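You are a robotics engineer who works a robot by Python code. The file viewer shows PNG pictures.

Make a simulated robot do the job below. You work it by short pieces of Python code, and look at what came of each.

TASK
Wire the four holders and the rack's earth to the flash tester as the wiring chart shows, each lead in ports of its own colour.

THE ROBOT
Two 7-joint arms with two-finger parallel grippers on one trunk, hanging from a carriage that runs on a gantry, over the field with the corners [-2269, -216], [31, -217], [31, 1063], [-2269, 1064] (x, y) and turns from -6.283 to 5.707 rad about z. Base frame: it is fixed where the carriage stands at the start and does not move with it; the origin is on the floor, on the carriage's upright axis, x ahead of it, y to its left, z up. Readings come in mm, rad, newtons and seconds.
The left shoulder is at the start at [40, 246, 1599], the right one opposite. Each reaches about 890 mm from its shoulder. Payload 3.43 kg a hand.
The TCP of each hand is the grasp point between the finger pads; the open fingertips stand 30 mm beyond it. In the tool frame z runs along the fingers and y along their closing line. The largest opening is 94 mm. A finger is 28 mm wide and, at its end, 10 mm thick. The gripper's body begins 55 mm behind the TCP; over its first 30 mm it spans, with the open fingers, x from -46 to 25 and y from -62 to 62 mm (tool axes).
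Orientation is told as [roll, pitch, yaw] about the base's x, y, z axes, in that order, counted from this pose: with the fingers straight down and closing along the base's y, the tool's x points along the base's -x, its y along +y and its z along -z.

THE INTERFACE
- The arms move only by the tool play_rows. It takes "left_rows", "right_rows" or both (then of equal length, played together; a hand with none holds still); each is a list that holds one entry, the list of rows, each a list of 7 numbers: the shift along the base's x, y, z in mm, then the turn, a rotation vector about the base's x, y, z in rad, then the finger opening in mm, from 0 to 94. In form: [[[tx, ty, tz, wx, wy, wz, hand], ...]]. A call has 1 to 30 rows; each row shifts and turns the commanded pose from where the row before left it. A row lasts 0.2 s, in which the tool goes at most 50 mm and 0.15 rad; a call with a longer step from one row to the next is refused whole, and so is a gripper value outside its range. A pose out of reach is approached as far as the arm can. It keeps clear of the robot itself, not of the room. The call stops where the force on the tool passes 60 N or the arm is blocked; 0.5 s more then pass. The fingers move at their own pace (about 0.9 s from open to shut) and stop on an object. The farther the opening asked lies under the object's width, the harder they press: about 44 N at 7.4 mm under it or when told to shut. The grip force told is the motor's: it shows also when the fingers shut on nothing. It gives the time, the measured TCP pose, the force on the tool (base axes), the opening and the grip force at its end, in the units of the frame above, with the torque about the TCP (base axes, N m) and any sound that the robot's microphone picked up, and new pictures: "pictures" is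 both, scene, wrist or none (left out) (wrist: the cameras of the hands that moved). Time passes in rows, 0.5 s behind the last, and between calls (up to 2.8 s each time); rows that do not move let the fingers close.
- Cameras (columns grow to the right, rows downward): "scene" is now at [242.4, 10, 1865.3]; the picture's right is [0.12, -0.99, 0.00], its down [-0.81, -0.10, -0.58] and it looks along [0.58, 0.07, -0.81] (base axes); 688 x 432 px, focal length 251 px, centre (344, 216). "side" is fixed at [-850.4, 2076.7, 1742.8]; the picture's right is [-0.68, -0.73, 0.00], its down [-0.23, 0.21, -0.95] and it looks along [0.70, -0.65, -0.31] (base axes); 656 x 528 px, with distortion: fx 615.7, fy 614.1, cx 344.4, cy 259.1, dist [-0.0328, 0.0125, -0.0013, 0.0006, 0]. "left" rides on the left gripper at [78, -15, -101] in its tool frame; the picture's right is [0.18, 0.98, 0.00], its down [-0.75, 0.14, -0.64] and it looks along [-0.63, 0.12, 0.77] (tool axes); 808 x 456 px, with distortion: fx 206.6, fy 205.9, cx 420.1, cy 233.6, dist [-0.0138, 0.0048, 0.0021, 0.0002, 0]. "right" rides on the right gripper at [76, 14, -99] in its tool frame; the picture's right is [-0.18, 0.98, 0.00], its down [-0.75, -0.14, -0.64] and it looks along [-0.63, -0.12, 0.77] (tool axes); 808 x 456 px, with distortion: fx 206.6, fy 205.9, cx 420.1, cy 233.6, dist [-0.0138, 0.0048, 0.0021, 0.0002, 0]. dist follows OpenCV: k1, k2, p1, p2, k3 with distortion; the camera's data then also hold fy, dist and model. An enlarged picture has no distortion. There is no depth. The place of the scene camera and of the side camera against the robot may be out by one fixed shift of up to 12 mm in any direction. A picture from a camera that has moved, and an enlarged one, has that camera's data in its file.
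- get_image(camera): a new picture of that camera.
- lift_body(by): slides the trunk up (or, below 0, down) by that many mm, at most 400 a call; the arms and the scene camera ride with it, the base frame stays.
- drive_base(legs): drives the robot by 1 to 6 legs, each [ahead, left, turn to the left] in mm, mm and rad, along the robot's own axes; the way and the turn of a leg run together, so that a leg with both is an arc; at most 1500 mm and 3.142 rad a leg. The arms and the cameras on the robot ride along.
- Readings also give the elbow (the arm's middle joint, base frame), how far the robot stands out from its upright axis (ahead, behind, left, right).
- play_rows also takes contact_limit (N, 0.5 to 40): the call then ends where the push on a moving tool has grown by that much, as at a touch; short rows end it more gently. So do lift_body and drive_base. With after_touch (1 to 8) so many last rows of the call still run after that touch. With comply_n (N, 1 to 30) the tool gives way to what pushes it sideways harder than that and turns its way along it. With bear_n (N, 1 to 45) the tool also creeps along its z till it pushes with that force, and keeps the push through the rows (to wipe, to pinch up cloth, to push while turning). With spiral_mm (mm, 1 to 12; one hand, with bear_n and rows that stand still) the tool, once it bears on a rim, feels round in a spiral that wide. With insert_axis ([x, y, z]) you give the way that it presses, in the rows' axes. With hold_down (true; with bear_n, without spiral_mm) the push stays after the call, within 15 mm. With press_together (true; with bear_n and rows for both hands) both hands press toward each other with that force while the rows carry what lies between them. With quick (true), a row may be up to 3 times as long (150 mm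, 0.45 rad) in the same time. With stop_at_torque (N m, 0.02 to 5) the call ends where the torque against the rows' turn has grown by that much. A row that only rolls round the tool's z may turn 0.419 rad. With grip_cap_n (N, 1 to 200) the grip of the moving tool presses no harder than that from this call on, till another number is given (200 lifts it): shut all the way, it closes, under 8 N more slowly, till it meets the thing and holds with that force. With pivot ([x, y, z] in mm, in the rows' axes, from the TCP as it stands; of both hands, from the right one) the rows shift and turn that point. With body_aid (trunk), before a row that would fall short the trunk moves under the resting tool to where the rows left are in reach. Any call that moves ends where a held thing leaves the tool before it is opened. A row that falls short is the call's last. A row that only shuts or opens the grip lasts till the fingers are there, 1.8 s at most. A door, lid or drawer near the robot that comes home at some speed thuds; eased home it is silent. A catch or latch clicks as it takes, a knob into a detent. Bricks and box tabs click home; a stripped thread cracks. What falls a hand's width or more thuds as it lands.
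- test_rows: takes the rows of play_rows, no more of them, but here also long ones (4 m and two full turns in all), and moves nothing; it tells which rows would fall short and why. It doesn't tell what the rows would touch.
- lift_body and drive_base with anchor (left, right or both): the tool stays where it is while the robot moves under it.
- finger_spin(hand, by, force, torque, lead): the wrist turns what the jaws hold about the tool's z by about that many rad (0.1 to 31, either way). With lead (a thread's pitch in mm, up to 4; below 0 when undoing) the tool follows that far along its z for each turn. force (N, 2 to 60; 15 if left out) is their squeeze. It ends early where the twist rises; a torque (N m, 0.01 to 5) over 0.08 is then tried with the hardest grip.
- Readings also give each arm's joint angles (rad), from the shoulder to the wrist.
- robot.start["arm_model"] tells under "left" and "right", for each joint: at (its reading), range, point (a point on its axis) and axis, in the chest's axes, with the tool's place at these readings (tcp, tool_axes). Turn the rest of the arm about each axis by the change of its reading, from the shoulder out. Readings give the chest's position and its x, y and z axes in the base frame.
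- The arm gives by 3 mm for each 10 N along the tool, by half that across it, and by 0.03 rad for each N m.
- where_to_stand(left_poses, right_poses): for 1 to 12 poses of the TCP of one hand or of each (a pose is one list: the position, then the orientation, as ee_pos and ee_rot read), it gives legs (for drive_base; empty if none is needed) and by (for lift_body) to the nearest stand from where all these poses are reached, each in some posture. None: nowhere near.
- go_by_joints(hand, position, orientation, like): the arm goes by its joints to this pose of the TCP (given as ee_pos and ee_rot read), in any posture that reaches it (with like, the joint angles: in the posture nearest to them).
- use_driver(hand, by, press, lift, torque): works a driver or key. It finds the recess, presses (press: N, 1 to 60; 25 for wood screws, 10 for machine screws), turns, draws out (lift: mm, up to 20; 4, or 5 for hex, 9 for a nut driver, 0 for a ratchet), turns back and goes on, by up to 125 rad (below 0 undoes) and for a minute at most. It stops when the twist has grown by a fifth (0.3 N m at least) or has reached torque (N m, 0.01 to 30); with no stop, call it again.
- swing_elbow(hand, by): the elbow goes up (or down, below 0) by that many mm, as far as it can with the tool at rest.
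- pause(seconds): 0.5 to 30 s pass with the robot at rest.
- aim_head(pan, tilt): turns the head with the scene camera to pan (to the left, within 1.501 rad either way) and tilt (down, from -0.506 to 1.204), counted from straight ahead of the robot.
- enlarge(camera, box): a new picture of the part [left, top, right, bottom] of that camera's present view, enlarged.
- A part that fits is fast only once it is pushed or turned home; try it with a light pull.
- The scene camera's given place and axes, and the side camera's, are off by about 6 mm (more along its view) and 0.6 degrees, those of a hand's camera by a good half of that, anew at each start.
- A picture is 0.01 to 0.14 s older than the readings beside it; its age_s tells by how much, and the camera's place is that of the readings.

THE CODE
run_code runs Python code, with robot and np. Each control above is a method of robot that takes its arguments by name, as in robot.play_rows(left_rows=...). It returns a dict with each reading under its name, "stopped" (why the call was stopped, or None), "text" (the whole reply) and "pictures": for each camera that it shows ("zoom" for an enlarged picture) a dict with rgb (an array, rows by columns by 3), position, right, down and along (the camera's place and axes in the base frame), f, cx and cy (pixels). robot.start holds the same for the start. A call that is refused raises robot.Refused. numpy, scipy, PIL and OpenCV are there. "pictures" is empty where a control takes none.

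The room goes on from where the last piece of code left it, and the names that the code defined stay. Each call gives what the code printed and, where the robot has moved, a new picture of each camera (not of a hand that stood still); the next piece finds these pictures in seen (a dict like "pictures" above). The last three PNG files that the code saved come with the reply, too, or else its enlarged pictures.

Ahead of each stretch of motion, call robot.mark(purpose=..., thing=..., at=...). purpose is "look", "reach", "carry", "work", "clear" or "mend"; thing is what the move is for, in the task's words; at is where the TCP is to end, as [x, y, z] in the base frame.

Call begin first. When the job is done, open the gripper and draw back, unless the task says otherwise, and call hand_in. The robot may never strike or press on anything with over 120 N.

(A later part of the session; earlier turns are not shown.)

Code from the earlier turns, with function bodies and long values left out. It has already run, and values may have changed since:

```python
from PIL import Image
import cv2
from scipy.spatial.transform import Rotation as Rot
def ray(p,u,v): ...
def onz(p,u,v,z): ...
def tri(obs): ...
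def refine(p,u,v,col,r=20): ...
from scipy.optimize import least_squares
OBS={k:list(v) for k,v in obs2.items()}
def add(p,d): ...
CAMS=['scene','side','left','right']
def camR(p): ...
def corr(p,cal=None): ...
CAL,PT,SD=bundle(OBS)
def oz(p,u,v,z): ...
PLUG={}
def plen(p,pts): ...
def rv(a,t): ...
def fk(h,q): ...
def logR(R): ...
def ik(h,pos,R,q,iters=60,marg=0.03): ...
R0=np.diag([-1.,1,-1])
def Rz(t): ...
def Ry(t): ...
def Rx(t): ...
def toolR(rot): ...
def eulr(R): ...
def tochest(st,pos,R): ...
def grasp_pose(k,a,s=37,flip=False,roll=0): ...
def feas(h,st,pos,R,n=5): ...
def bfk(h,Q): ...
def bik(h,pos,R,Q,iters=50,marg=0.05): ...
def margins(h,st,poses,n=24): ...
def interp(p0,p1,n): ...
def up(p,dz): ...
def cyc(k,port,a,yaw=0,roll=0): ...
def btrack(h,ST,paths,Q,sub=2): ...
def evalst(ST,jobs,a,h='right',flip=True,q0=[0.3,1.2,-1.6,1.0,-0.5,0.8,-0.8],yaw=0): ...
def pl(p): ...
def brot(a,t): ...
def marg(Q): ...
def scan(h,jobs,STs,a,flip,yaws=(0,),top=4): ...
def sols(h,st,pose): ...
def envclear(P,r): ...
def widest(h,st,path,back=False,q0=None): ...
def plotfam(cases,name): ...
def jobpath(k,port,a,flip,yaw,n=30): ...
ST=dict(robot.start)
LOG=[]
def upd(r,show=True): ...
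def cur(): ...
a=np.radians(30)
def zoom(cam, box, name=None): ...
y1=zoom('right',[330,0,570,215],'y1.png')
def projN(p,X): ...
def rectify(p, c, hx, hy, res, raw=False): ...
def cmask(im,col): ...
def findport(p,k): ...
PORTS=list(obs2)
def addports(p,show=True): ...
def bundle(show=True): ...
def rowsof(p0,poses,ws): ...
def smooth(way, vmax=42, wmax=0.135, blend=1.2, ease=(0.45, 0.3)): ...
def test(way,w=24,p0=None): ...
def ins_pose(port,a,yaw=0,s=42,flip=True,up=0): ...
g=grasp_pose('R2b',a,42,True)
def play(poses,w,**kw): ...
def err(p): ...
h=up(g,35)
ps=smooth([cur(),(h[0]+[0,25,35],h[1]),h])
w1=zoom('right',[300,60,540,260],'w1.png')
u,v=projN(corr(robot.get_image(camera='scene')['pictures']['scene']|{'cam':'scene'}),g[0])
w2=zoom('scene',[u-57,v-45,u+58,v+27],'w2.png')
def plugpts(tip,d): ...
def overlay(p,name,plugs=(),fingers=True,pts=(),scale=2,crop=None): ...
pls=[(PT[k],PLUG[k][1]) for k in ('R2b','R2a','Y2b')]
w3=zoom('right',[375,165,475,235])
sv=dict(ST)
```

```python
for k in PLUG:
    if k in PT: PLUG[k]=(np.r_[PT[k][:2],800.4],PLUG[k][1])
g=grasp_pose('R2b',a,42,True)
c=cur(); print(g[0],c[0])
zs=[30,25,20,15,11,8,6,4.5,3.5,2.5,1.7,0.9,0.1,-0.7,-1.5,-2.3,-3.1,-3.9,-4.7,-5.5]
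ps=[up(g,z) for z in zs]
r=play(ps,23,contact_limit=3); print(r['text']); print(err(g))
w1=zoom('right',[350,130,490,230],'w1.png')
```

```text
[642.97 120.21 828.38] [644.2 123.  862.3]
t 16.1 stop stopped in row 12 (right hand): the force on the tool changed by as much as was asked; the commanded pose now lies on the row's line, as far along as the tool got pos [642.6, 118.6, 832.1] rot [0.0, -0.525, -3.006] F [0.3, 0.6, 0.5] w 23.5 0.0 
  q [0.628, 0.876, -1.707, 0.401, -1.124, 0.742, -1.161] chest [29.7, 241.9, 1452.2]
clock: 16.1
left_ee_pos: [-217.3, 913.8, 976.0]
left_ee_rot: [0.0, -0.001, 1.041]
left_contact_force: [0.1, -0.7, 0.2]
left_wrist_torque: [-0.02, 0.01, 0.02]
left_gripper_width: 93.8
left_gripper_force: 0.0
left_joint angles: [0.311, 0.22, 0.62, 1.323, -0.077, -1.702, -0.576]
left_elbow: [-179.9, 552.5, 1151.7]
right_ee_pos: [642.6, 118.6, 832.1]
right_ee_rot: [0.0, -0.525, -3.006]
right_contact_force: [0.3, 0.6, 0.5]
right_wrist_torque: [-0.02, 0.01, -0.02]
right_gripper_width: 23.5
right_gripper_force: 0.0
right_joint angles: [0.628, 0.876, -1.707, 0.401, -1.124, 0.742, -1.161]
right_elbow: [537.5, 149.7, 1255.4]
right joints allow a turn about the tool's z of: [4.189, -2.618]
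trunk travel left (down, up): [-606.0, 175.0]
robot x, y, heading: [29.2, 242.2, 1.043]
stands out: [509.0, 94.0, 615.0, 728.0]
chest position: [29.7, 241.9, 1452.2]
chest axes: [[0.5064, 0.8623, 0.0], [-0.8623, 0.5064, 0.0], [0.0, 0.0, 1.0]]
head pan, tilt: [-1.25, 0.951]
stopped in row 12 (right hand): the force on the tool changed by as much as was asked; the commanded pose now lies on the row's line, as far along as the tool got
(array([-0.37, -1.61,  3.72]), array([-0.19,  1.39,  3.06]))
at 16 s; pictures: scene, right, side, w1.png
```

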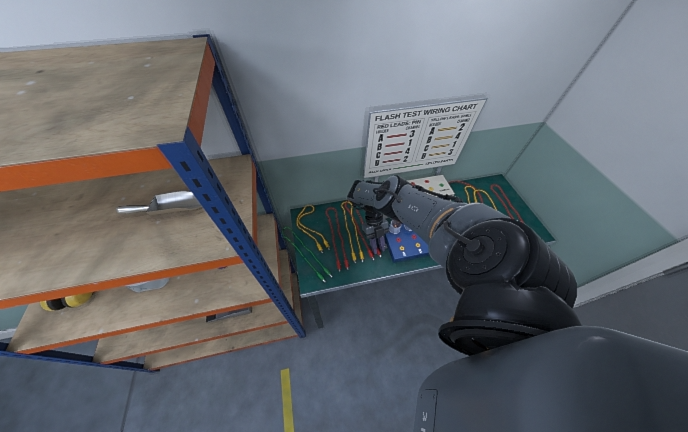

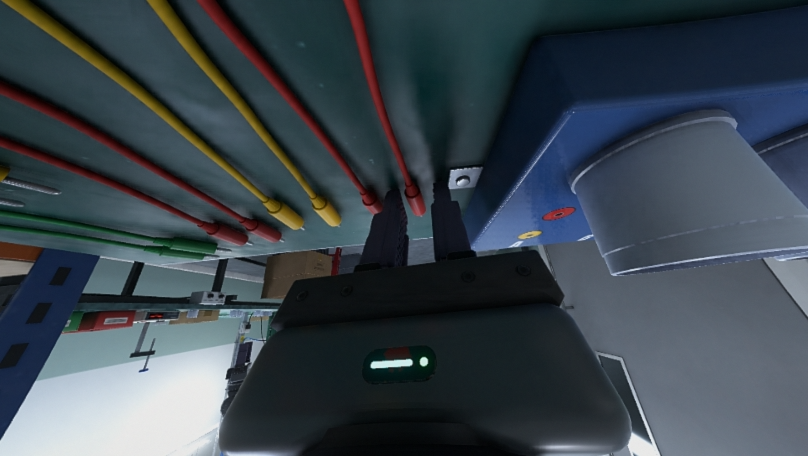

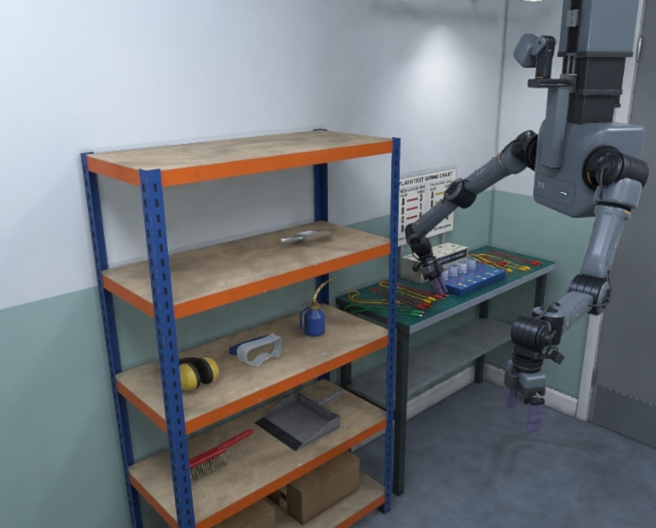

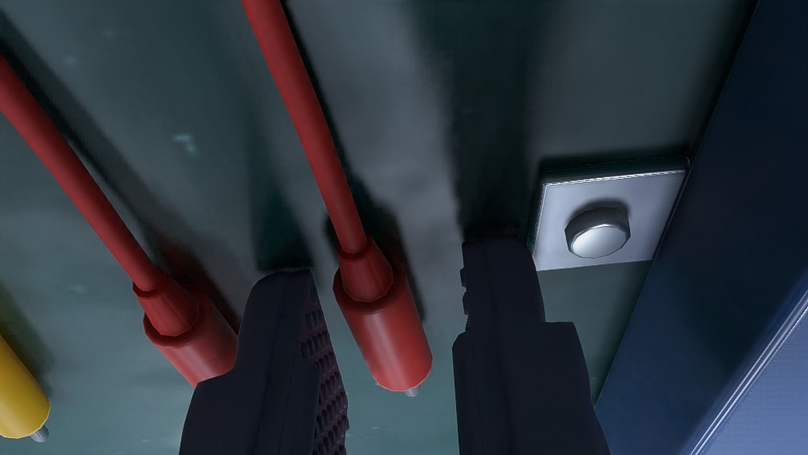

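```python
def toolcam(p):
    # rays of a right-hand picture in tool axes (nominal mount from the readings + fitted correction)
    return corr(p)
def camray(p,u,v): return np.array([(u-p['cx'])/p['f'],(v-p['cy'])/p['f'],1.])
pos,R=cur(); cp=corr(w1); Rc=camR(cp); ydir=Rc.T@R[:,1]
print('cam in tool',R.T@(w1['position']-pos),R.T@(cp['position']-pos))
ob=[(w3,237,157,-23.5/2),(w3,455,117,23.5/2),(y1,204,418.5,-47),(y1,471.5,371.5,47),(w1,310,269,-23.5/2),(w1,462,241,23.5/2)]
def f(x):
    r=[]
    for p,u,v,y in ob:
        X=x[:3]+ydir*(y+np.sign(y)*x[3]); r+=[p['cx']+p['f']*X[0]/X[2]-u,p['cy']+p['f']*X[1]/X[2]-v]
    return r
s=least_squares(f,[0,-30,130,0]); print(s.x,s.fun)
Cw=cp['position']+Rc@s.x[:3]; print('corner world',Cw,'tool',R.T@(Cw-pos),'model corner',pos+R@[14,0,30])
add(w1,dict(R2b=(412,395),Y2b=(44,440)))
w4=zoom('right',[490,185,610,255]); addports(w4); bundle()
cp=corr(w1); Rc=camR(cp);Cw=cp['position']+Rc@s.x[:3]; print('corner world',Cw,'tool',R.T@(Cw-pos),PT['R2b'],PT['Ar'])
u,v=projN(corr(robot.get_image(camera='scene')['pictures']['scene']|{'cam':'scene'}),g[0])
w2=zoom('scene',[u-57,v-36,u+58,v+36])
overlay(w2,'o2.png',[(PT[k],PLUG[k][1]) for k in ('R2b','R2a')],scale=4,crop=(240,160,460,330))
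overlay(w1,'o1.png',[(PT[k],PLUG[k][1]) for k in ('R2b','R2a')],scale=2,crop=(120,130,720,455))
w5=zoom('side',[385,250,495,338],'w5.png')
```

```text
cam in tool [  75.63   13.26 -100.2 ] [  82.61   14.85 -103.24]
[ -3.1  -34.81 150.01   0.8 ] [-0.21 -0.98  0.03  0.45  0.12 -1.04  0.03 -1.31 -0.01  0.36  0.2   1.45]
corner world [637.93 119.29 795.53] tool [14.41 -1.31 33.92] model corner [639.7  118.21 799.12]
Ay [-4.27  0.18  0.  ] [8.72 9.04 0.85] True
Ar [-3.27  0.37  0.  ] [9.14 9.35 0.9 ] True
scene [ 0.46 -3.46 -7.87 -4.3   8.25  1.53] [2.89 3.2  2.39 2.85 2.64 1.56]
side [-1.91 -3.43 10.37  1.68  7.4   4.89] [4.6  4.48 5.75 2.04 2.02 2.42]
left [ 3.32 -1.04  0.54 -1.78  2.44  3.4 ] [1.19 1.74 1.77 2.44 2.07 2.  ]
right [ 1.19 -2.23 -7.77 -0.14 -3.07  4.16] [0.6  1.76 1.38 1.88 1.39 1.26]
rms 0.3901055633349651 views
 [[-0.12  0.04 -0.11 -0.25 -0.2   0.09]
 [-0.06  0.3   0.08 -0.34 -0.05 -0.01]
 [ 0.16 -0.06  0.03 -0.07  0.09  0.13]
 [-0.01 -0.02  0.06  0.03  0.11  0.07]
 [ 0.04 -0.06  0.01  0.17  0.13 -0.06]
 [ 0.08 -0.    0.04  0.01  0.18 -0.  ]
 [-0.91 -0.11  0.02  0.08 -0.5   0.05]
 [ 0.73 -0.21 -0.04  0.16  0.32  0.03]
 [ 0.23 -0.09 -0.32  0.1   0.1   0.09]]
corner world [638.37 118.47 796.94] tool [13.98 -0.45 32.54] [597.52 114.66 802.79] [643.87  27.71 832.07]
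at 16 s; pictures: o2.png, o1.png, w5.png
```

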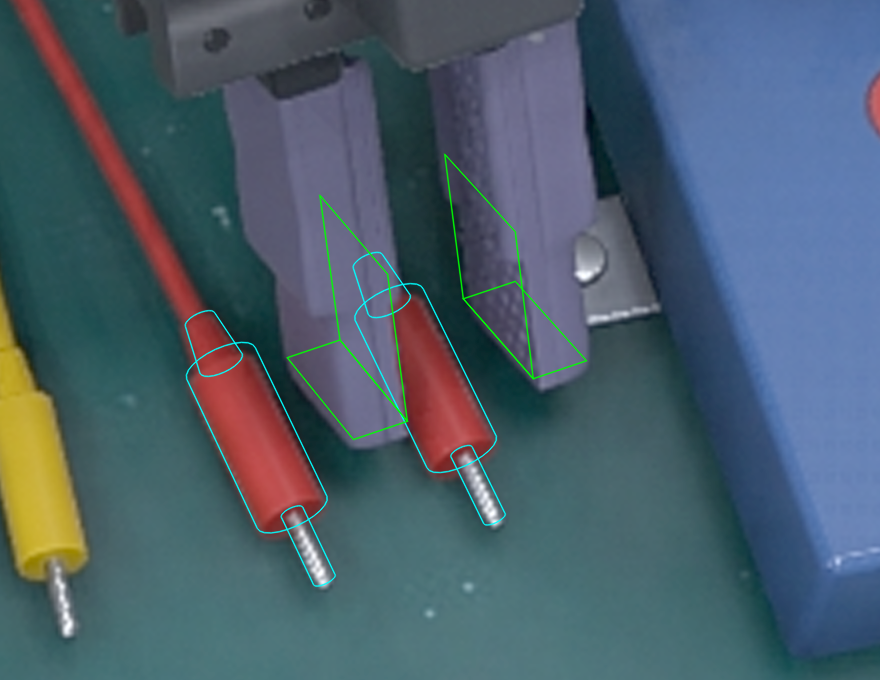

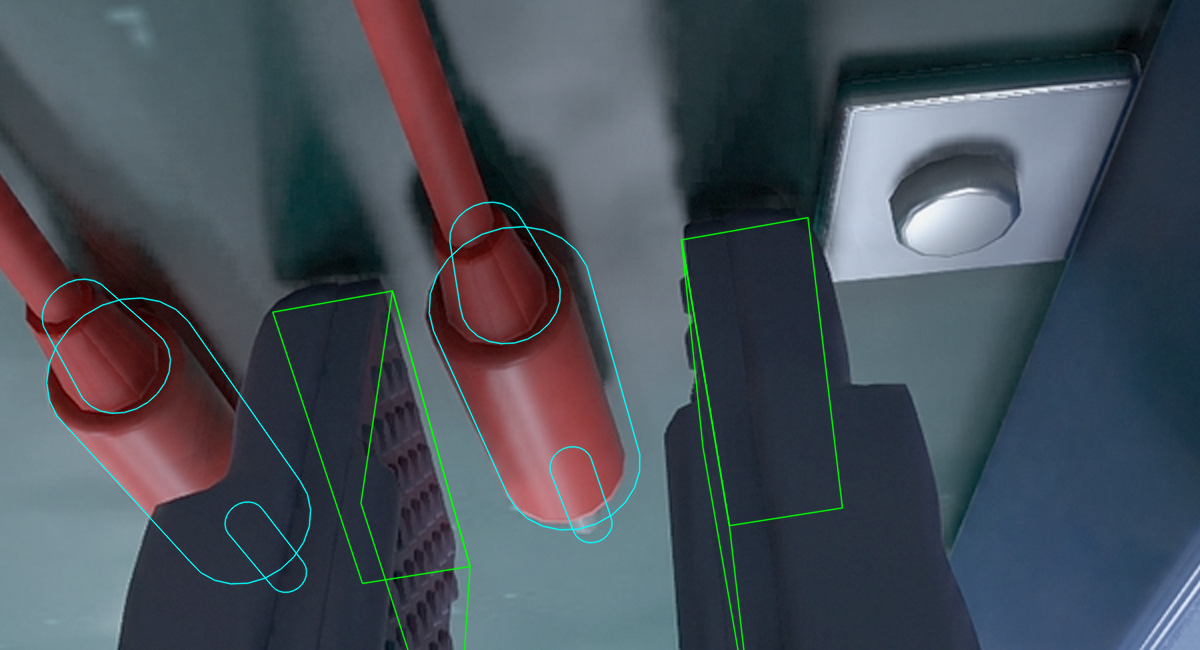

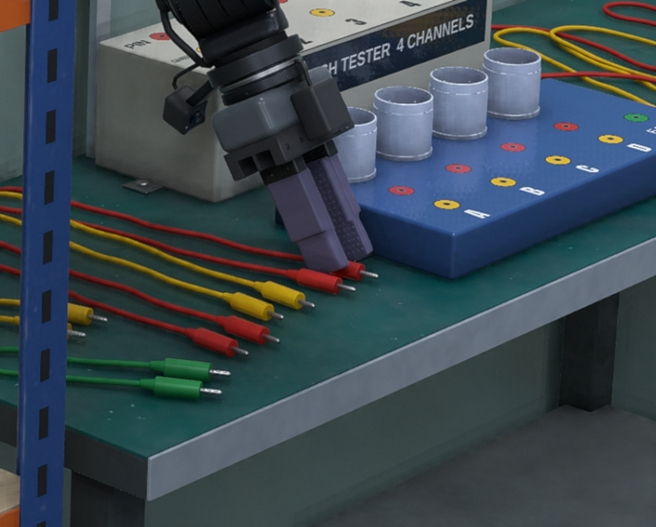

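```python
r=upd(robot.play_rows(right_rows=[[[0.3,1.0,0.3,0,0,0,23],[0,0,0,0,0,0,0]]]))
GR=cur()
w1=zoom('right',[365,160,475,230],'w1.png')
w2=zoom('scene',[u-57,v-36,u+58,v+36],'w2.png')
```

```text
t 18.0 stop None pos [642.6, 119.5, 833.0] rot [0.0, -0.525, -3.006] F [0.7, -0.5, -0.1] w 11.1 43.8 
  q [0.63, 0.874, -1.712, 0.4, -1.122, 0.745, -1.159] chest [29.7, 241.9, 1452.2]
at 18 s; pictures: scene, right, side, w1.png, w2.png
```

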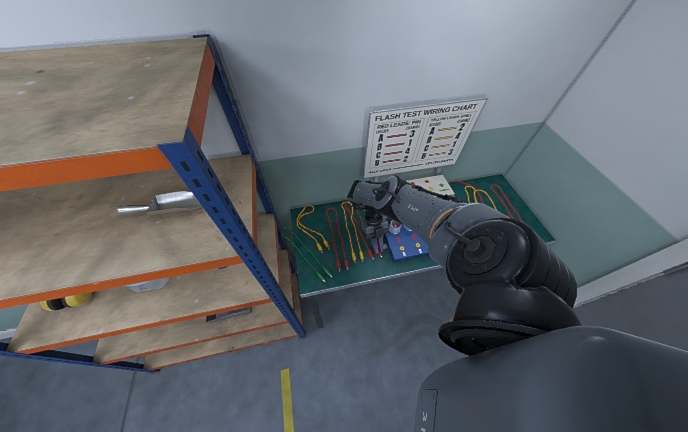

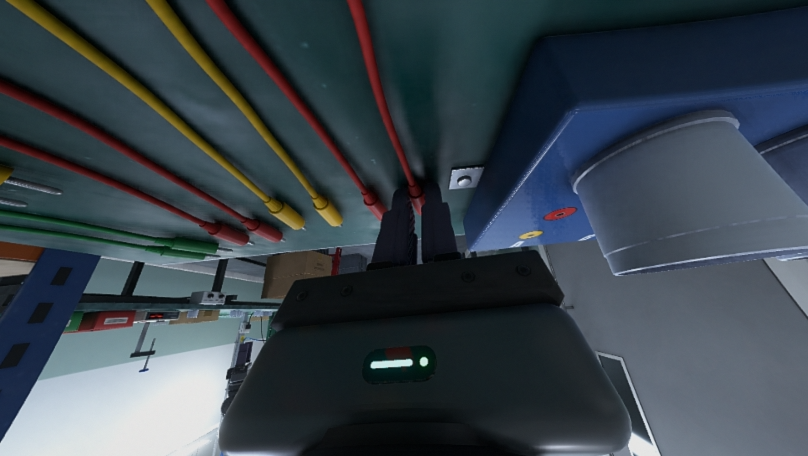

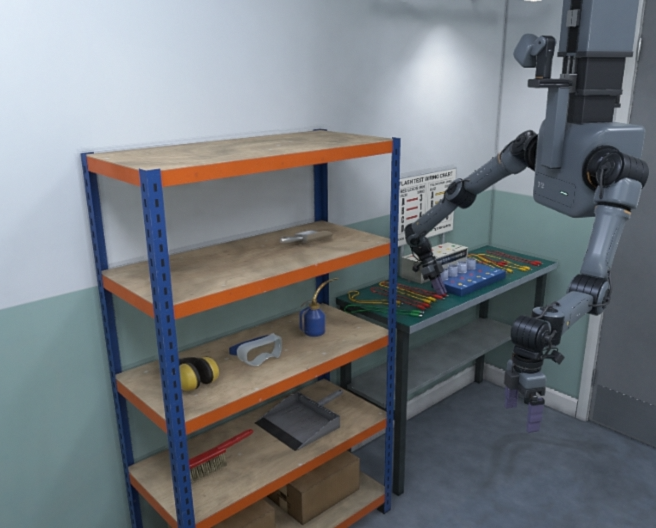

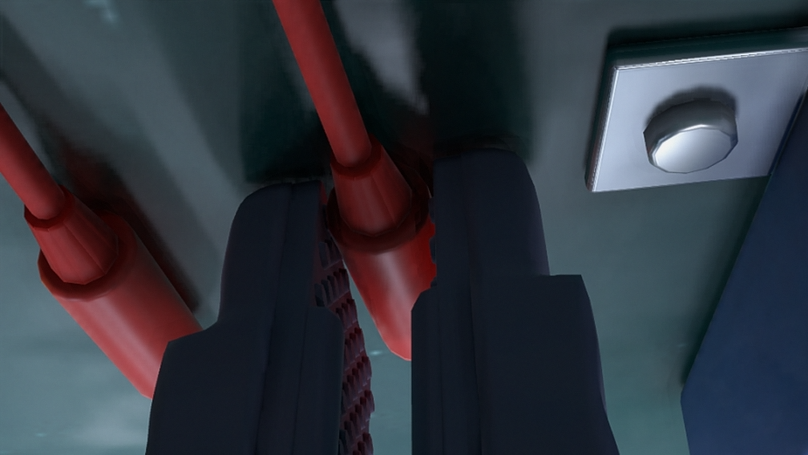

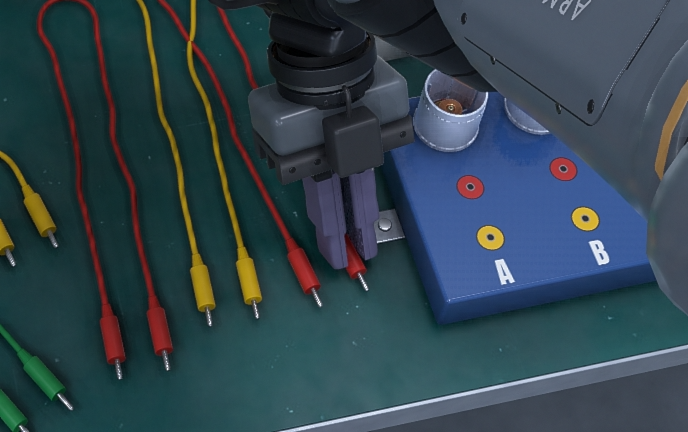

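```python
ZP=803.0
def hold(tip,d):
    pos,R=cur(); t=R.T@(tip-pos); dd=R.T@d; t[1]=0; dd[1]=0; return t,dd/np.linalg.norm(dd)
HT,HD=hold(np.r_[PT['R2b'][:2],ZP],PLUG['R2b'][1]); print(HT,HD)
def ins(port,yaw,h,off=(0,0)):
    # tool pose that has the pin upright, its tip h above the port
    ang=np.arctan2(HD[0],-HD[2])   # 60 deg for a 30 deg grasp tilt
    R=Rz(yaw)@Ry(-ang)@R0@Rz(np.pi)
    return PT[port]+np.r_[off,h]-R@HT,R
GP=np.array([[x,y,z] for x in(-14,14) for y in(-22,22) for z in (31,)]+[[x,y,-55] for x in(-25,0,25) for y in(-62,-30,0,30,62)]+[[-46,y,z] for y in(-25,25) for z in(-55,-100)]+[[x,y,z] for x in(60,100) for y in(-5,33) for z in(-85,-125)]+[[x,y,-190] for x in(-55,55) for y in(-55,55)],float)
BOX={'bench':([515,-650,0],[930,456,797]),'rack':([563,-268,0],[725,73,832]),'holders':([674,-200,0],[722,52,876]),'tester':([780,-268,0],[902,74,896.5]),'chart':([908,-320,900],[990,120,1250]),'wall':([935,-900,0],[1200,900,2000]),'wallr':([-900,-900,0],[1200,-655,2000]),'shelf':([520,505,0],[940,1500,1500])}
def clear(poses,held=True):
    out={}
    pts=np.r_[GP,[HT]] if held else GP
    for n,(lo,hi) in BOX.items():
        out[n]=[round(float(np.linalg.norm(np.maximum(np.maximum(np.array(lo)-X,X-np.array(hi)),0),axis=1).min())) for X in [p[0]+pts@p[1].T for p in poses]]
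    return {n:(min(v),int(np.argmin(v))) for n,v in out.items() if min(v)<60}
def mix(A,B,t): return Rot.from_rotvec(t*Rot.from_matrix(B@A.T).as_rotvec()).as_matrix()@A
c=cur(); yaw=0.15; hv=ins('1r',yaw,18); print(hv[1]@HD,hv[0])
way=[c,up(c,50),(np.array([700,115,985.]),mix(c[1],hv[1],0.4)),up(hv,45),hv]
ps=smooth(way); print(len(ps),clear(ps[2:]),test(ps+[ins('1r',yaw,-15)]))
```

```text
[-24.18   0.    48.68] [ 0.87  0.   -0.5 ]
[-0.  0.  1.] [842.79  23.28 959.09]
15 {'rack': (56, 0), 'holders': (46, 0), 'tester': (17, 12), 'chart': (28, 11), 'wall': (55, 11)} every row is in reach
at 18 s; pictures: scene, side
```

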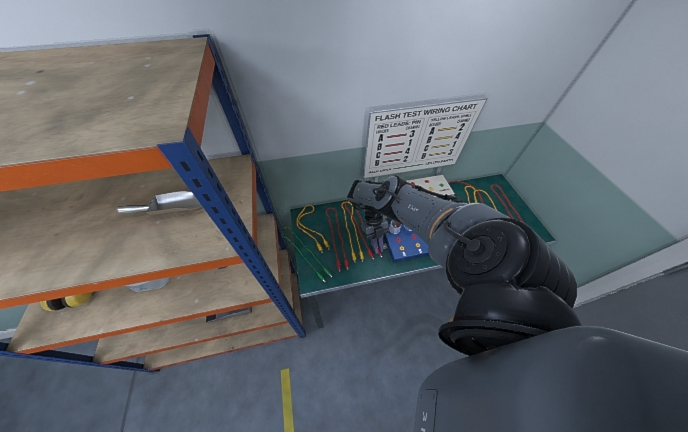

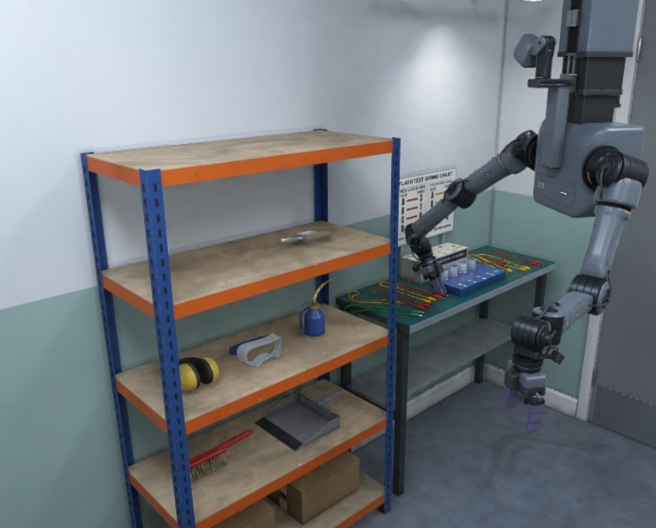

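```python
def mark(p,thing,pose): robot.mark(purpose=p,thing=thing,at=[round(float(x),1) for x in pose[0]])
def pic(cam):
    p=robot.get_image(camera=cam)['pictures'][cam]; p['cam']=cam; return p
def zoomat(cam,X,half,name=None):
    p=pic(cam); u,v=projN(corr(p),X); H,W=p['rgb'].shape[:2]; hh=half*H/W
    u=np.clip(u,half,W-half); v=np.clip(v,hh,H-hh)
    return zoom(cam,[u-half,v-hh,u+half,v+hh],name)
hv=ins('1r',yaw,12)
ps=smooth([c,up(c,50),(np.array([700,115,985.]),mix(c[1],hv[1],0.4)),up(hv,50),hv],vmax=36)
mark('carry','red lead',ins('1r',yaw,-14))
r=play(ps,0); print(err(hv))
def tipw():
    pos,R=cur(); return pos+R@HT,R@HD
w1=zoomat('right',tipw()[0],110,'w1.png'); w2=zoomat('scene',tipw()[0],57,'w2.png'); w3=zoomat('side',tipw()[0],55,'w3.png')
```

```text
t 21.6 stop None pos [843.5, 24.4, 954.2] rot [0.007, 1.048, -2.992] F [0.3, -0.3, 0.6] w 10.3 44.1 
  q [0.105, 1.429, -1.593, 1.206, 0.632, -0.571, -0.834] chest [29.6, 241.9, 1451.7]
(array([0.71, 1.12, 1.11]), array([-3.13, -2.7 , -6.47]))
at 22 s; pictures: scene, right, side, w1.png, w2.png, w3.png
```

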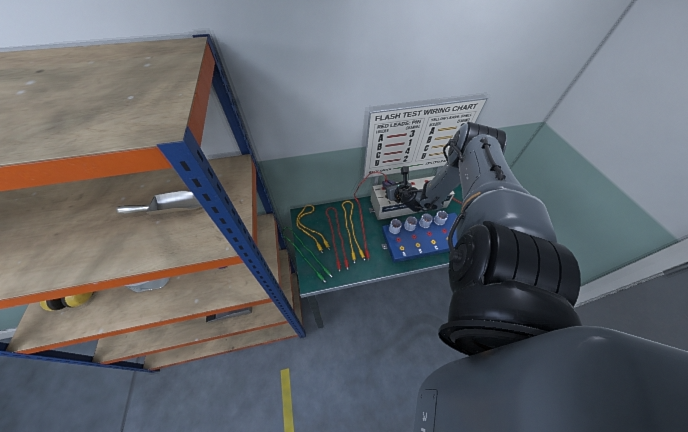

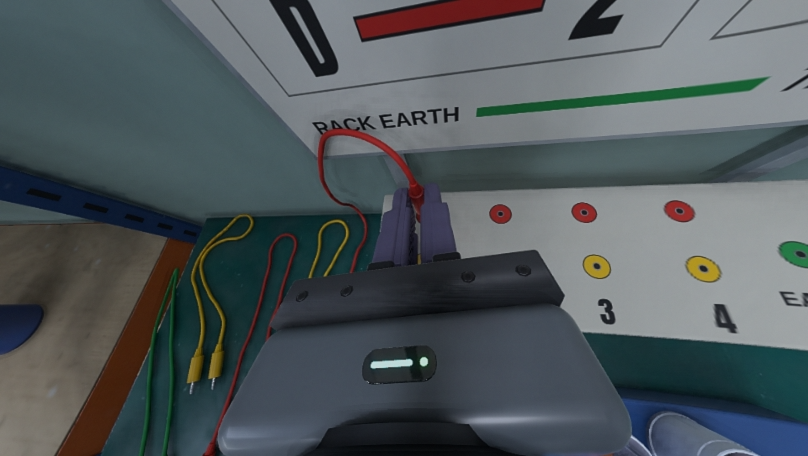

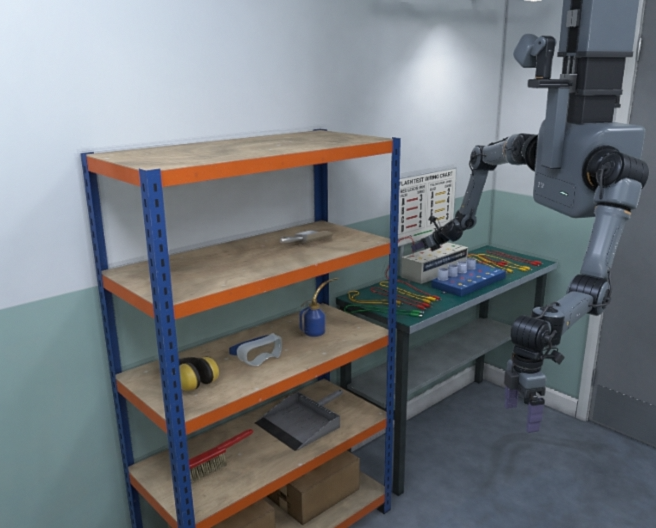

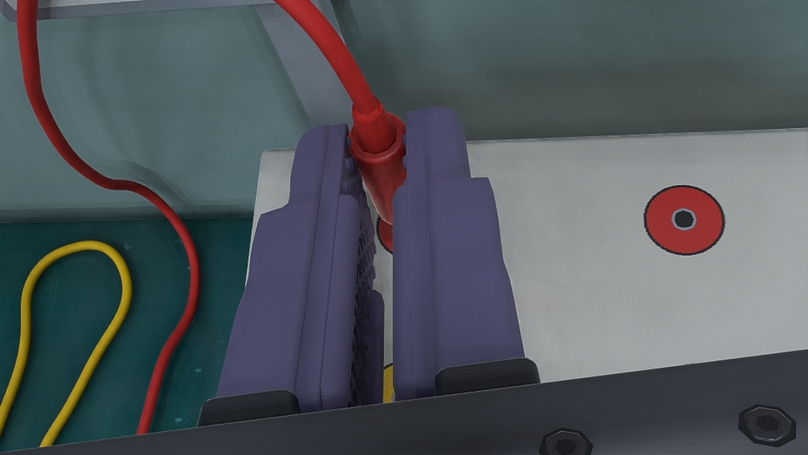

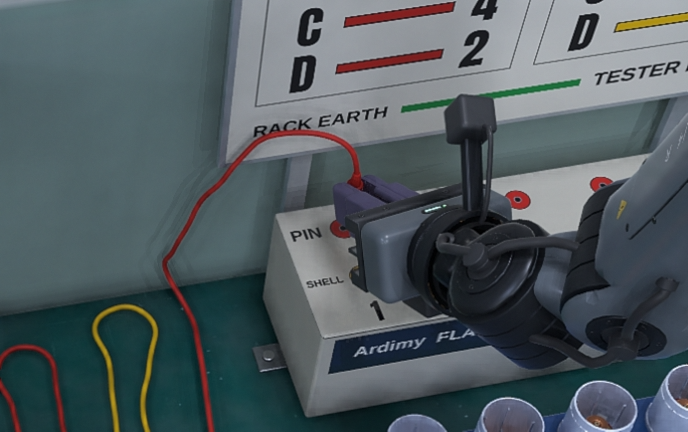

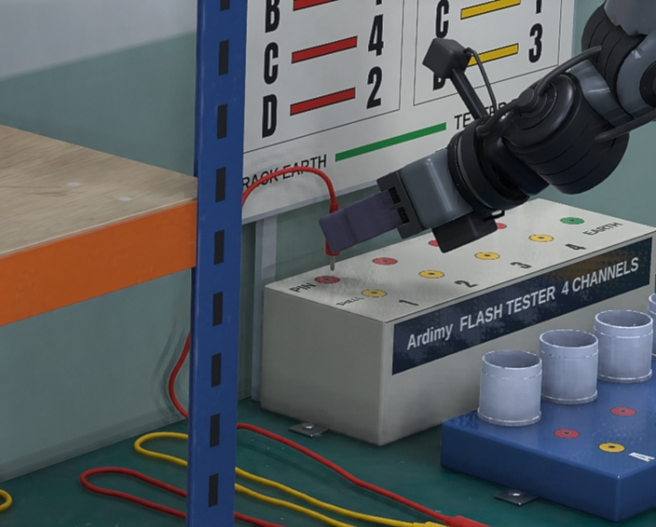

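```python
w4=zoom('right',[470,170,808,300]); addports(w4); addports(w3); addports(w2); bundle()
print(PT['1r'],SD['1r'],tipw())
overlay(w3,'o1.png',[tipw()],pts=[PT['1r'],PT['1y']],scale=8,crop=(290,180,400,305))
w5=zoomat('right',tipw()[0]+[0,0,25],60)
overlay(w5,'o2.png',[tipw()],pts=[PT['1r'],PT['1y']],scale=2,crop=(250,50,600,400))
overlay(w2,'o3.png',[tipw()],pts=[PT['1r'],PT['1y']],scale=8,crop=(310,150,400,250))
```

```text
3y [ 6.43 -1.07  0.  ] [9.37 9.47 0.91] True
4y [ 6.48 -2.08  0.  ] [9.35 9.45 0.91] True
Tg [ 7.29 -1.18  0.  ] [7.86 9.21 0.85] False
2r [ 7.37 -0.27  0.  ] [9.28 9.44 0.91] True
3r [ 7.24 -1.33  0.  ] [9.31 9.47 0.91] True
4r [ 7.06 -2.3   0.  ] [9.32 9.43 0.91] True
Ay [-0.44  1.27  0.  ] [8.13 8.44 0.98] True
Ar [-0.34  1.17  0.  ] [7.74 8.19 0.81] True
Br [-0.15  1.12  0.  ] [7.3  8.01 0.73] False
1y [-3.3  -1.79  0.  ] [4.49 6.83 0.97] False
2y [0.26 0.49 0.  ] [8.19 8.63 0.93] True
3y [0.38 0.77 0.  ] [8.23 8.62 0.96] True
4y [0.41 0.69 0.  ] [7.89 8.47 0.9 ] True
Tg [0.07 0.25 0.  ] [7.63 8.15 0.76] True
1r [3.91 3.3  0.  ] [5.01 7.09 0.88] False
2r [0.46 0.24 0.  ] [8.03 8.43 0.89] True
3r [4.04 3.18 0.  ] [5.38 8.5  1.01] False
4r [-3.34 -2.75  0.  ] [4.59 6.83 1.01] False
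1r [-0.9   3.04  0.  ] [6.89 9.02 0.87] False
3r [-0.21 -0.44  0.  ] [8.83 9.34 0.9 ] True
4r [2.72 1.39 0.  ] [6.97 9.13 0.86] False
scene [ 0.4  -3.54 -8.06 -4.2   8.21  1.44] [2.86 3.11 2.13 2.78 2.62 1.45]
side [-1.88 -3.44 10.35  1.73  7.42  4.86] [4.38 4.28 5.44 1.93 1.91 2.25]
left [ 3.43 -1.01  0.51 -1.77  2.48  3.31] [1.2  1.62 1.7  2.37 2.   1.87]
right [ 1.15 -1.17 -7.96 -0.08 -3.12  4.64] [0.58 1.35 1.13 1.81 1.33 1.18]
rms 0.5285954692782129 views
 [[-0.13  0.09 -0.12 -0.17 -0.14  0.07]
 [-0.07 -0.32  0.03  0.19 -0.06 -0.25]
 [ 0.14  0.   -0.02 -0.01  0.06 -0.06]
 [ 0.01 -0.02  0.01  0.04  0.03 -0.02]
 [ 0.06 -0.1  -0.05  0.17  0.1  -0.08]
 [ 0.12  0.02 -0.   -0.02  0.16 -0.01]
 [-0.96 -0.82  0.07  0.17 -0.26 -0.04]
 [ 0.67 -1.06 -0.13  0.22  0.19 -0.07]
 [ 0.24 -0.72 -0.22  0.22  0.09  0.13]
 [ 0.05  4.29  0.06 -0.75 -0.02  0.67]
 [-0.09 -0.07  0.02  0.1  -0.13 -0.04]]
[872.64  27.79 895.95] [0.88 0.65 1.62] (array([873.31,  28.55, 908.94]), array([-0.,  0.,  1.]))
at 22 s; pictures: o1.png, o2.png, o3.png
```

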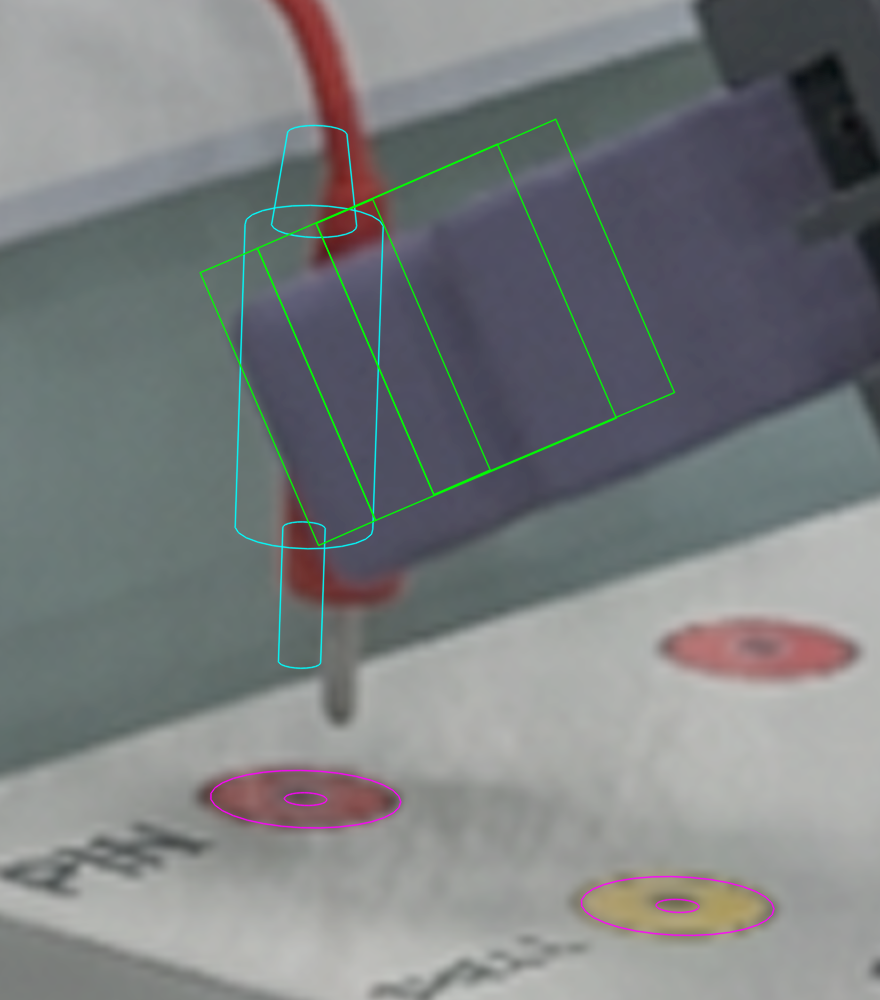

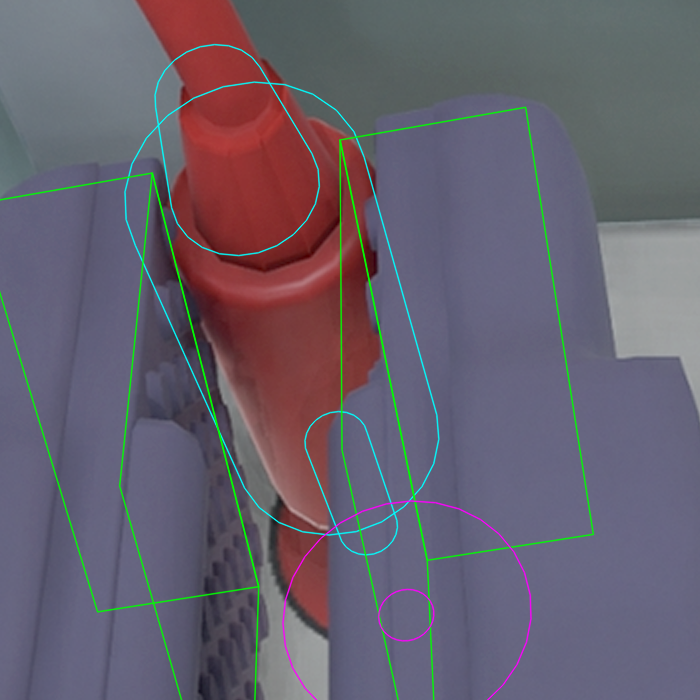

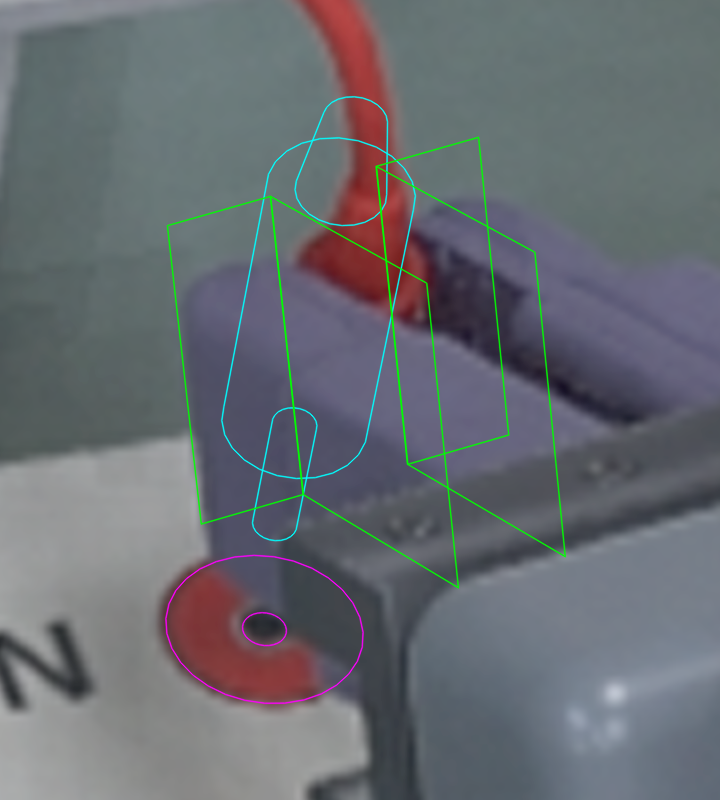

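```python
C0=np.array([-3.1,-34.81,150.01])  # fingertip corner, in the hand camera's frame
def viewkey(p): return (p['cam'],)+tuple(np.round(p['position'],1))
VIEW={}
def corr(p,cal=None):
    d=CAL[p['cam']]+VIEW.get(viewkey(p),0); R=camR(p); R2=R@Rot.from_rotvec(d[3:]).as_matrix()
    q=dict(p); q['position']=np.array(p['position'])+R@d[:3]; q['right'],q['down'],q['along']=R2.T
    return q
pos,R=cur(); CN_R=R.T@camR(w4); CN_t=R.T@(w4['position']-pos); print(CN_t)
def bundle(show=True):
    keys=list(OBS); X0=np.array([PT[k] if k in PT else tri(OBS[k])[0] for k in keys])
    sg={'scene':(7,8),'side':(7,8),'left':(3,5),'right':(3,5)}
    pics={};views={}
    for ik_,k in enumerate(keys):
        for p,u,v in OBS[k]:
            pics.setdefault(id(p),(p,[]))[1].append((ik_,u,v,1.0 if k in PORTS else 2.0))
            views.setdefault(viewkey(p),len(views))
    nv=len(views); sc=np.array([1,1,1,1e-3,1e-3,1e-3])
    vs=np.array([{'scene':[.8]*3+[1.2]*3,'side':[.05]*6}.get(k[0],[2.5]*3+[5]*3) for k in views])
    groups=[([i for i,k in enumerate(keys) if k in PORTS and k[0] in 'ABCDE'],0.1),([i for i,k in enumerate(keys) if k in PORTS and k[0] in '1234T'],0.1),([i for i,k in enumerate(keys) if k not in PORTS and k[0] in 'RYG'],0.5)]
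    pl_=[(p,np.array(o),CAMS.index(p['cam']),views[viewkey(p)],camR(p)) for p,o in pics.values()]
    def f(x):
        C=x[:24].reshape(4,6); V=x[24:24+6*nv].reshape(nv,6); P=x[24+6*nv:].reshape(-1,3); r=[]
        for p,o,ic,iv,R in pl_:
            d=(C[ic]+V[iv])*sc; R2=R@cv2.Rodrigues(d[3:])[0]
            q=dict(p); q['position']=p['position']+R@d[:3]; q['right'],q['down'],q['along']=R2.T
            r.append(((projN(q,P[o[:,0].astype(int)])-o[:,1:3])/o[:,3:4]).ravel())
        for i,c in enumerate(CAMS): r+=[C[i,:3]/sg[c][0],C[i,3:]/sg[c][1]]
        r.append((V/vs).ravel())
        r.append((CN_t+CN_R@(C[3,:3]+cv2.Rodrigues(C[3,3:]*1e-3)[0]@C0)-[14,0,30.5])/[.5,.2,1.])
        for grp,s in groups: z=P[grp,2]; r.append((z-z.mean())/s)
        return np.concatenate(r)
    x0=np.r_[np.concatenate([CAL[c]/sc for c in CAMS]),np.concatenate([VIEW.get(k,np.zeros(6))/sc for k in views]),X0.ravel()]
    s=least_squares(f,x0,loss='soft_l1',f_scale=3,max_nfev=20)
    sd=np.sqrt(np.diag(np.linalg.inv(s.jac.T@s.jac)))
    for i,c in enumerate(CAMS):
        CAL[c]=s.x[6*i:6*i+6]*sc
        if show: print(c,s.x[6*i:6*i+6],sd[6*i:6*i+6])
    V=s.x[24:24+6*nv].reshape(nv,6)
    for k,i in views.items():
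        VIEW[k]=V[i]*sc
        if show: print(k[0],np.array(k[1:]),V[i])
    PT.update(dict(zip(keys,s.x[24+6*nv:].reshape(-1,3)))); SD.update(dict(zip(keys,sd[24+6*nv:].reshape(-1,3))))
    if show: print('rms',np.sqrt(np.mean(s.fun**2)))
bundle()
for k in PORTS+['R2b','R2a']: print(k,PT[k],SD[k])
def truepose(p):
    cp=corr(p); d=CAL['right']; Rt=CN_R@Rot.from_rotvec(d[3:]).as_matrix(); tt=CN_t+CN_R@d[:3]
    R=camR(cp)@Rt.T; return cp['position']-R@tt,R
tp=truepose(w4); print('true-read',tp[0]-pos,logR(tp[1]@R.T)*1000)
ob=[(w3,332.4,270.7,0),(w3,333.3,253.5,14),(w3,333.1,202.2,53),(w2,357.2,173.1,53),(w2,355.6,184,44),(w5,364,98.5,53),(w5,386,152.5,44)]
def f(x):
    d=np.r_[x[3:5],1]; d/=np.linalg.norm(d)
    r=[(projN(corr(p),x[:3]+d*s)-[u,v])/(3 if p is w5 else 1) for p,u,v,s in ob]
    return np.r_[np.concatenate(r),(tp[1].T@(x[:3]+d*40-tp[0]))[1]/0.3]
s=least_squares(f,np.r_[tipw()[0],0,0]); print(s.x,s.fun)
d=np.r_[s.x[3:5],1]; d/=np.linalg.norm(d)
print('tip-port',s.x[:3]-PT['1r'],'tool',tp[1].T@(s.x[:3]-tp[0]),tp[1].T@d,HT,HD)
```

```text
[ 75.65  15.27 -99.14]
scene [ -0.25  -4.76 -10.94  -3.49   7.52  -0.57] [3.08 3.22 2.49 2.98 2.75 2.  ]
side [ 0.51 -2.84  7.04  2.71  5.89  4.53] [5.06 4.46 5.76 1.8  1.92 2.35]
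left [ 2.71 -0.2  -0.54 -1.49  1.52  0.58] [2.26 2.21 2.29 3.8  3.73 3.69]
right [-0.08 -0.05 -9.44  0.17 -1.38  2.22] [0.48 0.81 0.75 3.09 2.92 2.56]
scene [ 242.4   10.  1865.3] [-0.04 -0.17 -0.23  0.13  0.1  -0.11]
right [ 223.4 -537.4 1217.7] [-0.43  1.64  1.03 -0.86  0.26 -0.22]
left [ 377.3  538.2 1220.9] [ 1.86 -0.14 -0.37 -1.49  1.52  0.58]
side [-850.4 2076.7 1742.8] [ 0. -0.  0.  0.  0.  0.]
scene [ 191.9  362.9 1720.8] [ 0.02  0.   -0.    0.03  0.14  0.07]
scene [ 191.9  362.9 1720.5] [ 0.09  0.07  0.08 -0.16  0.13  0.04]
right [759.8 122.  910.9] [-0.56 -0.56 -0.32  0.89 -0.5   1.58]
right [759.  121.1 880.9] [ 1.31 -0.67 -0.16  1.17  0.23  1.15]
right [ 606.3  163.4 1072.3] [ 1.13  0.1  -0.16 -1.25  0.38  0.29]
right [ 798.     2.8 1069.3] [ 0.33  1.7   0.59 -1.86 -0.59 -0.37]
scene [ 191.9  362.9 1719.6] [-0.07  0.03  0.02 -0.08 -0.21 -0.  ]
rms 0.3473904999888233
Ay [605.45  28.13 834.07] [1.2  1.17 1.44]
By [605.43 -39.93 834.07] [1.23 1.21 1.43]
Cy [ 605.59 -107.94  834.07] [1.28 1.26 1.44]
Dy [ 605.71 -176.04  834.07] [1.35 1.32 1.44]
Eg [ 620.72 -232.11  834.07] [1.42 1.39 1.44]
Ar [645.21  28.36 834.07] [1.19 1.17 1.43]
Br [645.41 -39.9  834.07] [1.25 1.22 1.44]
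Cr [ 645.55 -107.91  834.07] [1.28 1.25 1.44]
Dr [ 645.67 -175.92  834.07] [1.34 1.32 1.44]
1y [828.26  28.74 898.13] [1.32 1.27 1.54]
2y [828.44 -39.36 898.12] [1.36 1.32 1.54]
3y [ 828.69 -107.43  898.12] [1.34 1.3  1.54]
4y [ 828.65 -175.5   898.12] [1.4  1.38 1.54]
Tg [ 840.76 -231.47  898.12] [1.54 1.53 1.55]
1r [874.15  28.84 898.12] [1.43 1.32 1.55]
2r [874.65 -39.33 898.12] [1.38 1.31 1.55]
3r [ 874.69 -107.39  898.12] [1.41 1.34 1.55]
4r [ 874.78 -175.44  898.12] [1.47 1.42 1.55]
R2b [598.62 115.26 804.7 ] [1.25 1.17 1.49]
R2a [593.77 146.74 804.68] [1.27 1.24 1.52]
true-read [-1.63 -0.13 -1.24] [0.35 1.77 0.83]
[869.79  28.22 906.47   0.02   0.01] [ 0.75 -0.09  0.01 -0.53  0.66  1.35 -0.2   0.44 -0.23 -1.35  1.04  0.78 -0.75 -1.06 -0.53]
tip-port [-4.36 -0.61  8.35] tool [-26.12  -0.04  47.69] [ 0.88 -0.   -0.48] [-24.18   0.    48.68] [ 0.87  0.   -0.5 ]
at 22 s; pictures: none, as the robot has not moved
```

```python
HT=np.array([-26.1,0,47.7]); HD=np.array([0.876,0,-0.482])
def pnp(ps,show=True):
    # hand camera against the ports; ps: pictures from one pose
    key=viewkey(ps[0]); VIEW.pop(key,None); sc=np.array([1,1,1,1e-3,1e-3,1e-3])
    for it in range(2):
        ob=[]
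        for p in ps:
            cp=corr(p)
            for k in PORTS:
                if (PT[k]-cp['position'])@cp['along']<30: continue
                u,v=projN(cp,PT[k])
                if not(5<u<p['rgb'].shape[1]-5 and 5<v<p['rgb'].shape[0]-5): continue
                o=findport(p,k)
                if o is not None and 8.5<o[1]<10 and o[2]<o[1]*1.05 and o[3]>0.8: ob.append((p,k,projN(cp,o[0])))
        if not ob: print('no ports'); return []
        def f(x):
            VIEW[key]=x*sc
            return np.r_[np.concatenate([projN(corr(p),PT[k])-uv for p,k,uv in ob]),x[:3]/2.5,x[3:]/4]
        s=least_squares(f,np.zeros(6),diff_step=1e-3,loss='soft_l1',f_scale=2); VIEW[key]=s.x*sc
    if show: print('pnp',[k for p,k,uv in ob],s.x,'rms',np.sqrt(np.mean(s.fun[:-6]**2)))
    return ob
def sight(port,show=True):
    ps=[zoom('right',b) for b in ([440,110,808,330],[20,110,390,330])]
    ob=pnp(ps,show); tp=truepose(ps[0]); tip=tp[0]+tp[1]@HT
    print('tip-port',tip-PT[port],'axis',tp[1]@HD,'true-read',tp[0]-cur()[0])
    return tip,tp[1]@HD,ps
def shift(ds,w,**kw):
    return upd(robot.play_rows(right_rows=[[[float(d[0]),float(d[1]),float(d[2]),0,0,0,w] for d in ds]],**kw))
r=shift([(2.5,0.3,-1.5),(1.9,0.3,-2),(0,0,-1.5)],0)
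tip,d,ps=sight('1r')
def sideview(tip,d,port,name='o1.png'):
    w3=zoomat('side',tip,55); u,v=projN(corr(w3),tip).astype(int)
    overlay(w3,name,[(tip,d)],fingers=False,pts=[PT[port]],scale=6,crop=(u-50,v-85,u+50,v+25))
sideview(tip,d,'1r')
```

```text
t 22.7 stop None pos [848.3, 24.6, 948.5] rot [0.004, 1.046, -2.991] F [-0.1, 0.0, -1.0] w 10.3 43.6 
  q [0.108, 1.405, -1.588, 1.162, 0.618, -0.553, -0.822] chest [29.6, 241.9, 1451.7]
pnp ['3y', '4y', '2r', '3r', '4r'] [ 0.54  3.34 -0.6  -1.72  0.58  0.54] rms 0.10779536465263294
tip-port [ 0.49 -0.52  1.66] axis [0.02 0.01 1.  ] true-read [-1.59 -0.2  -2.23]
at 23 s; pictures: scene, right, side, o1.png
```

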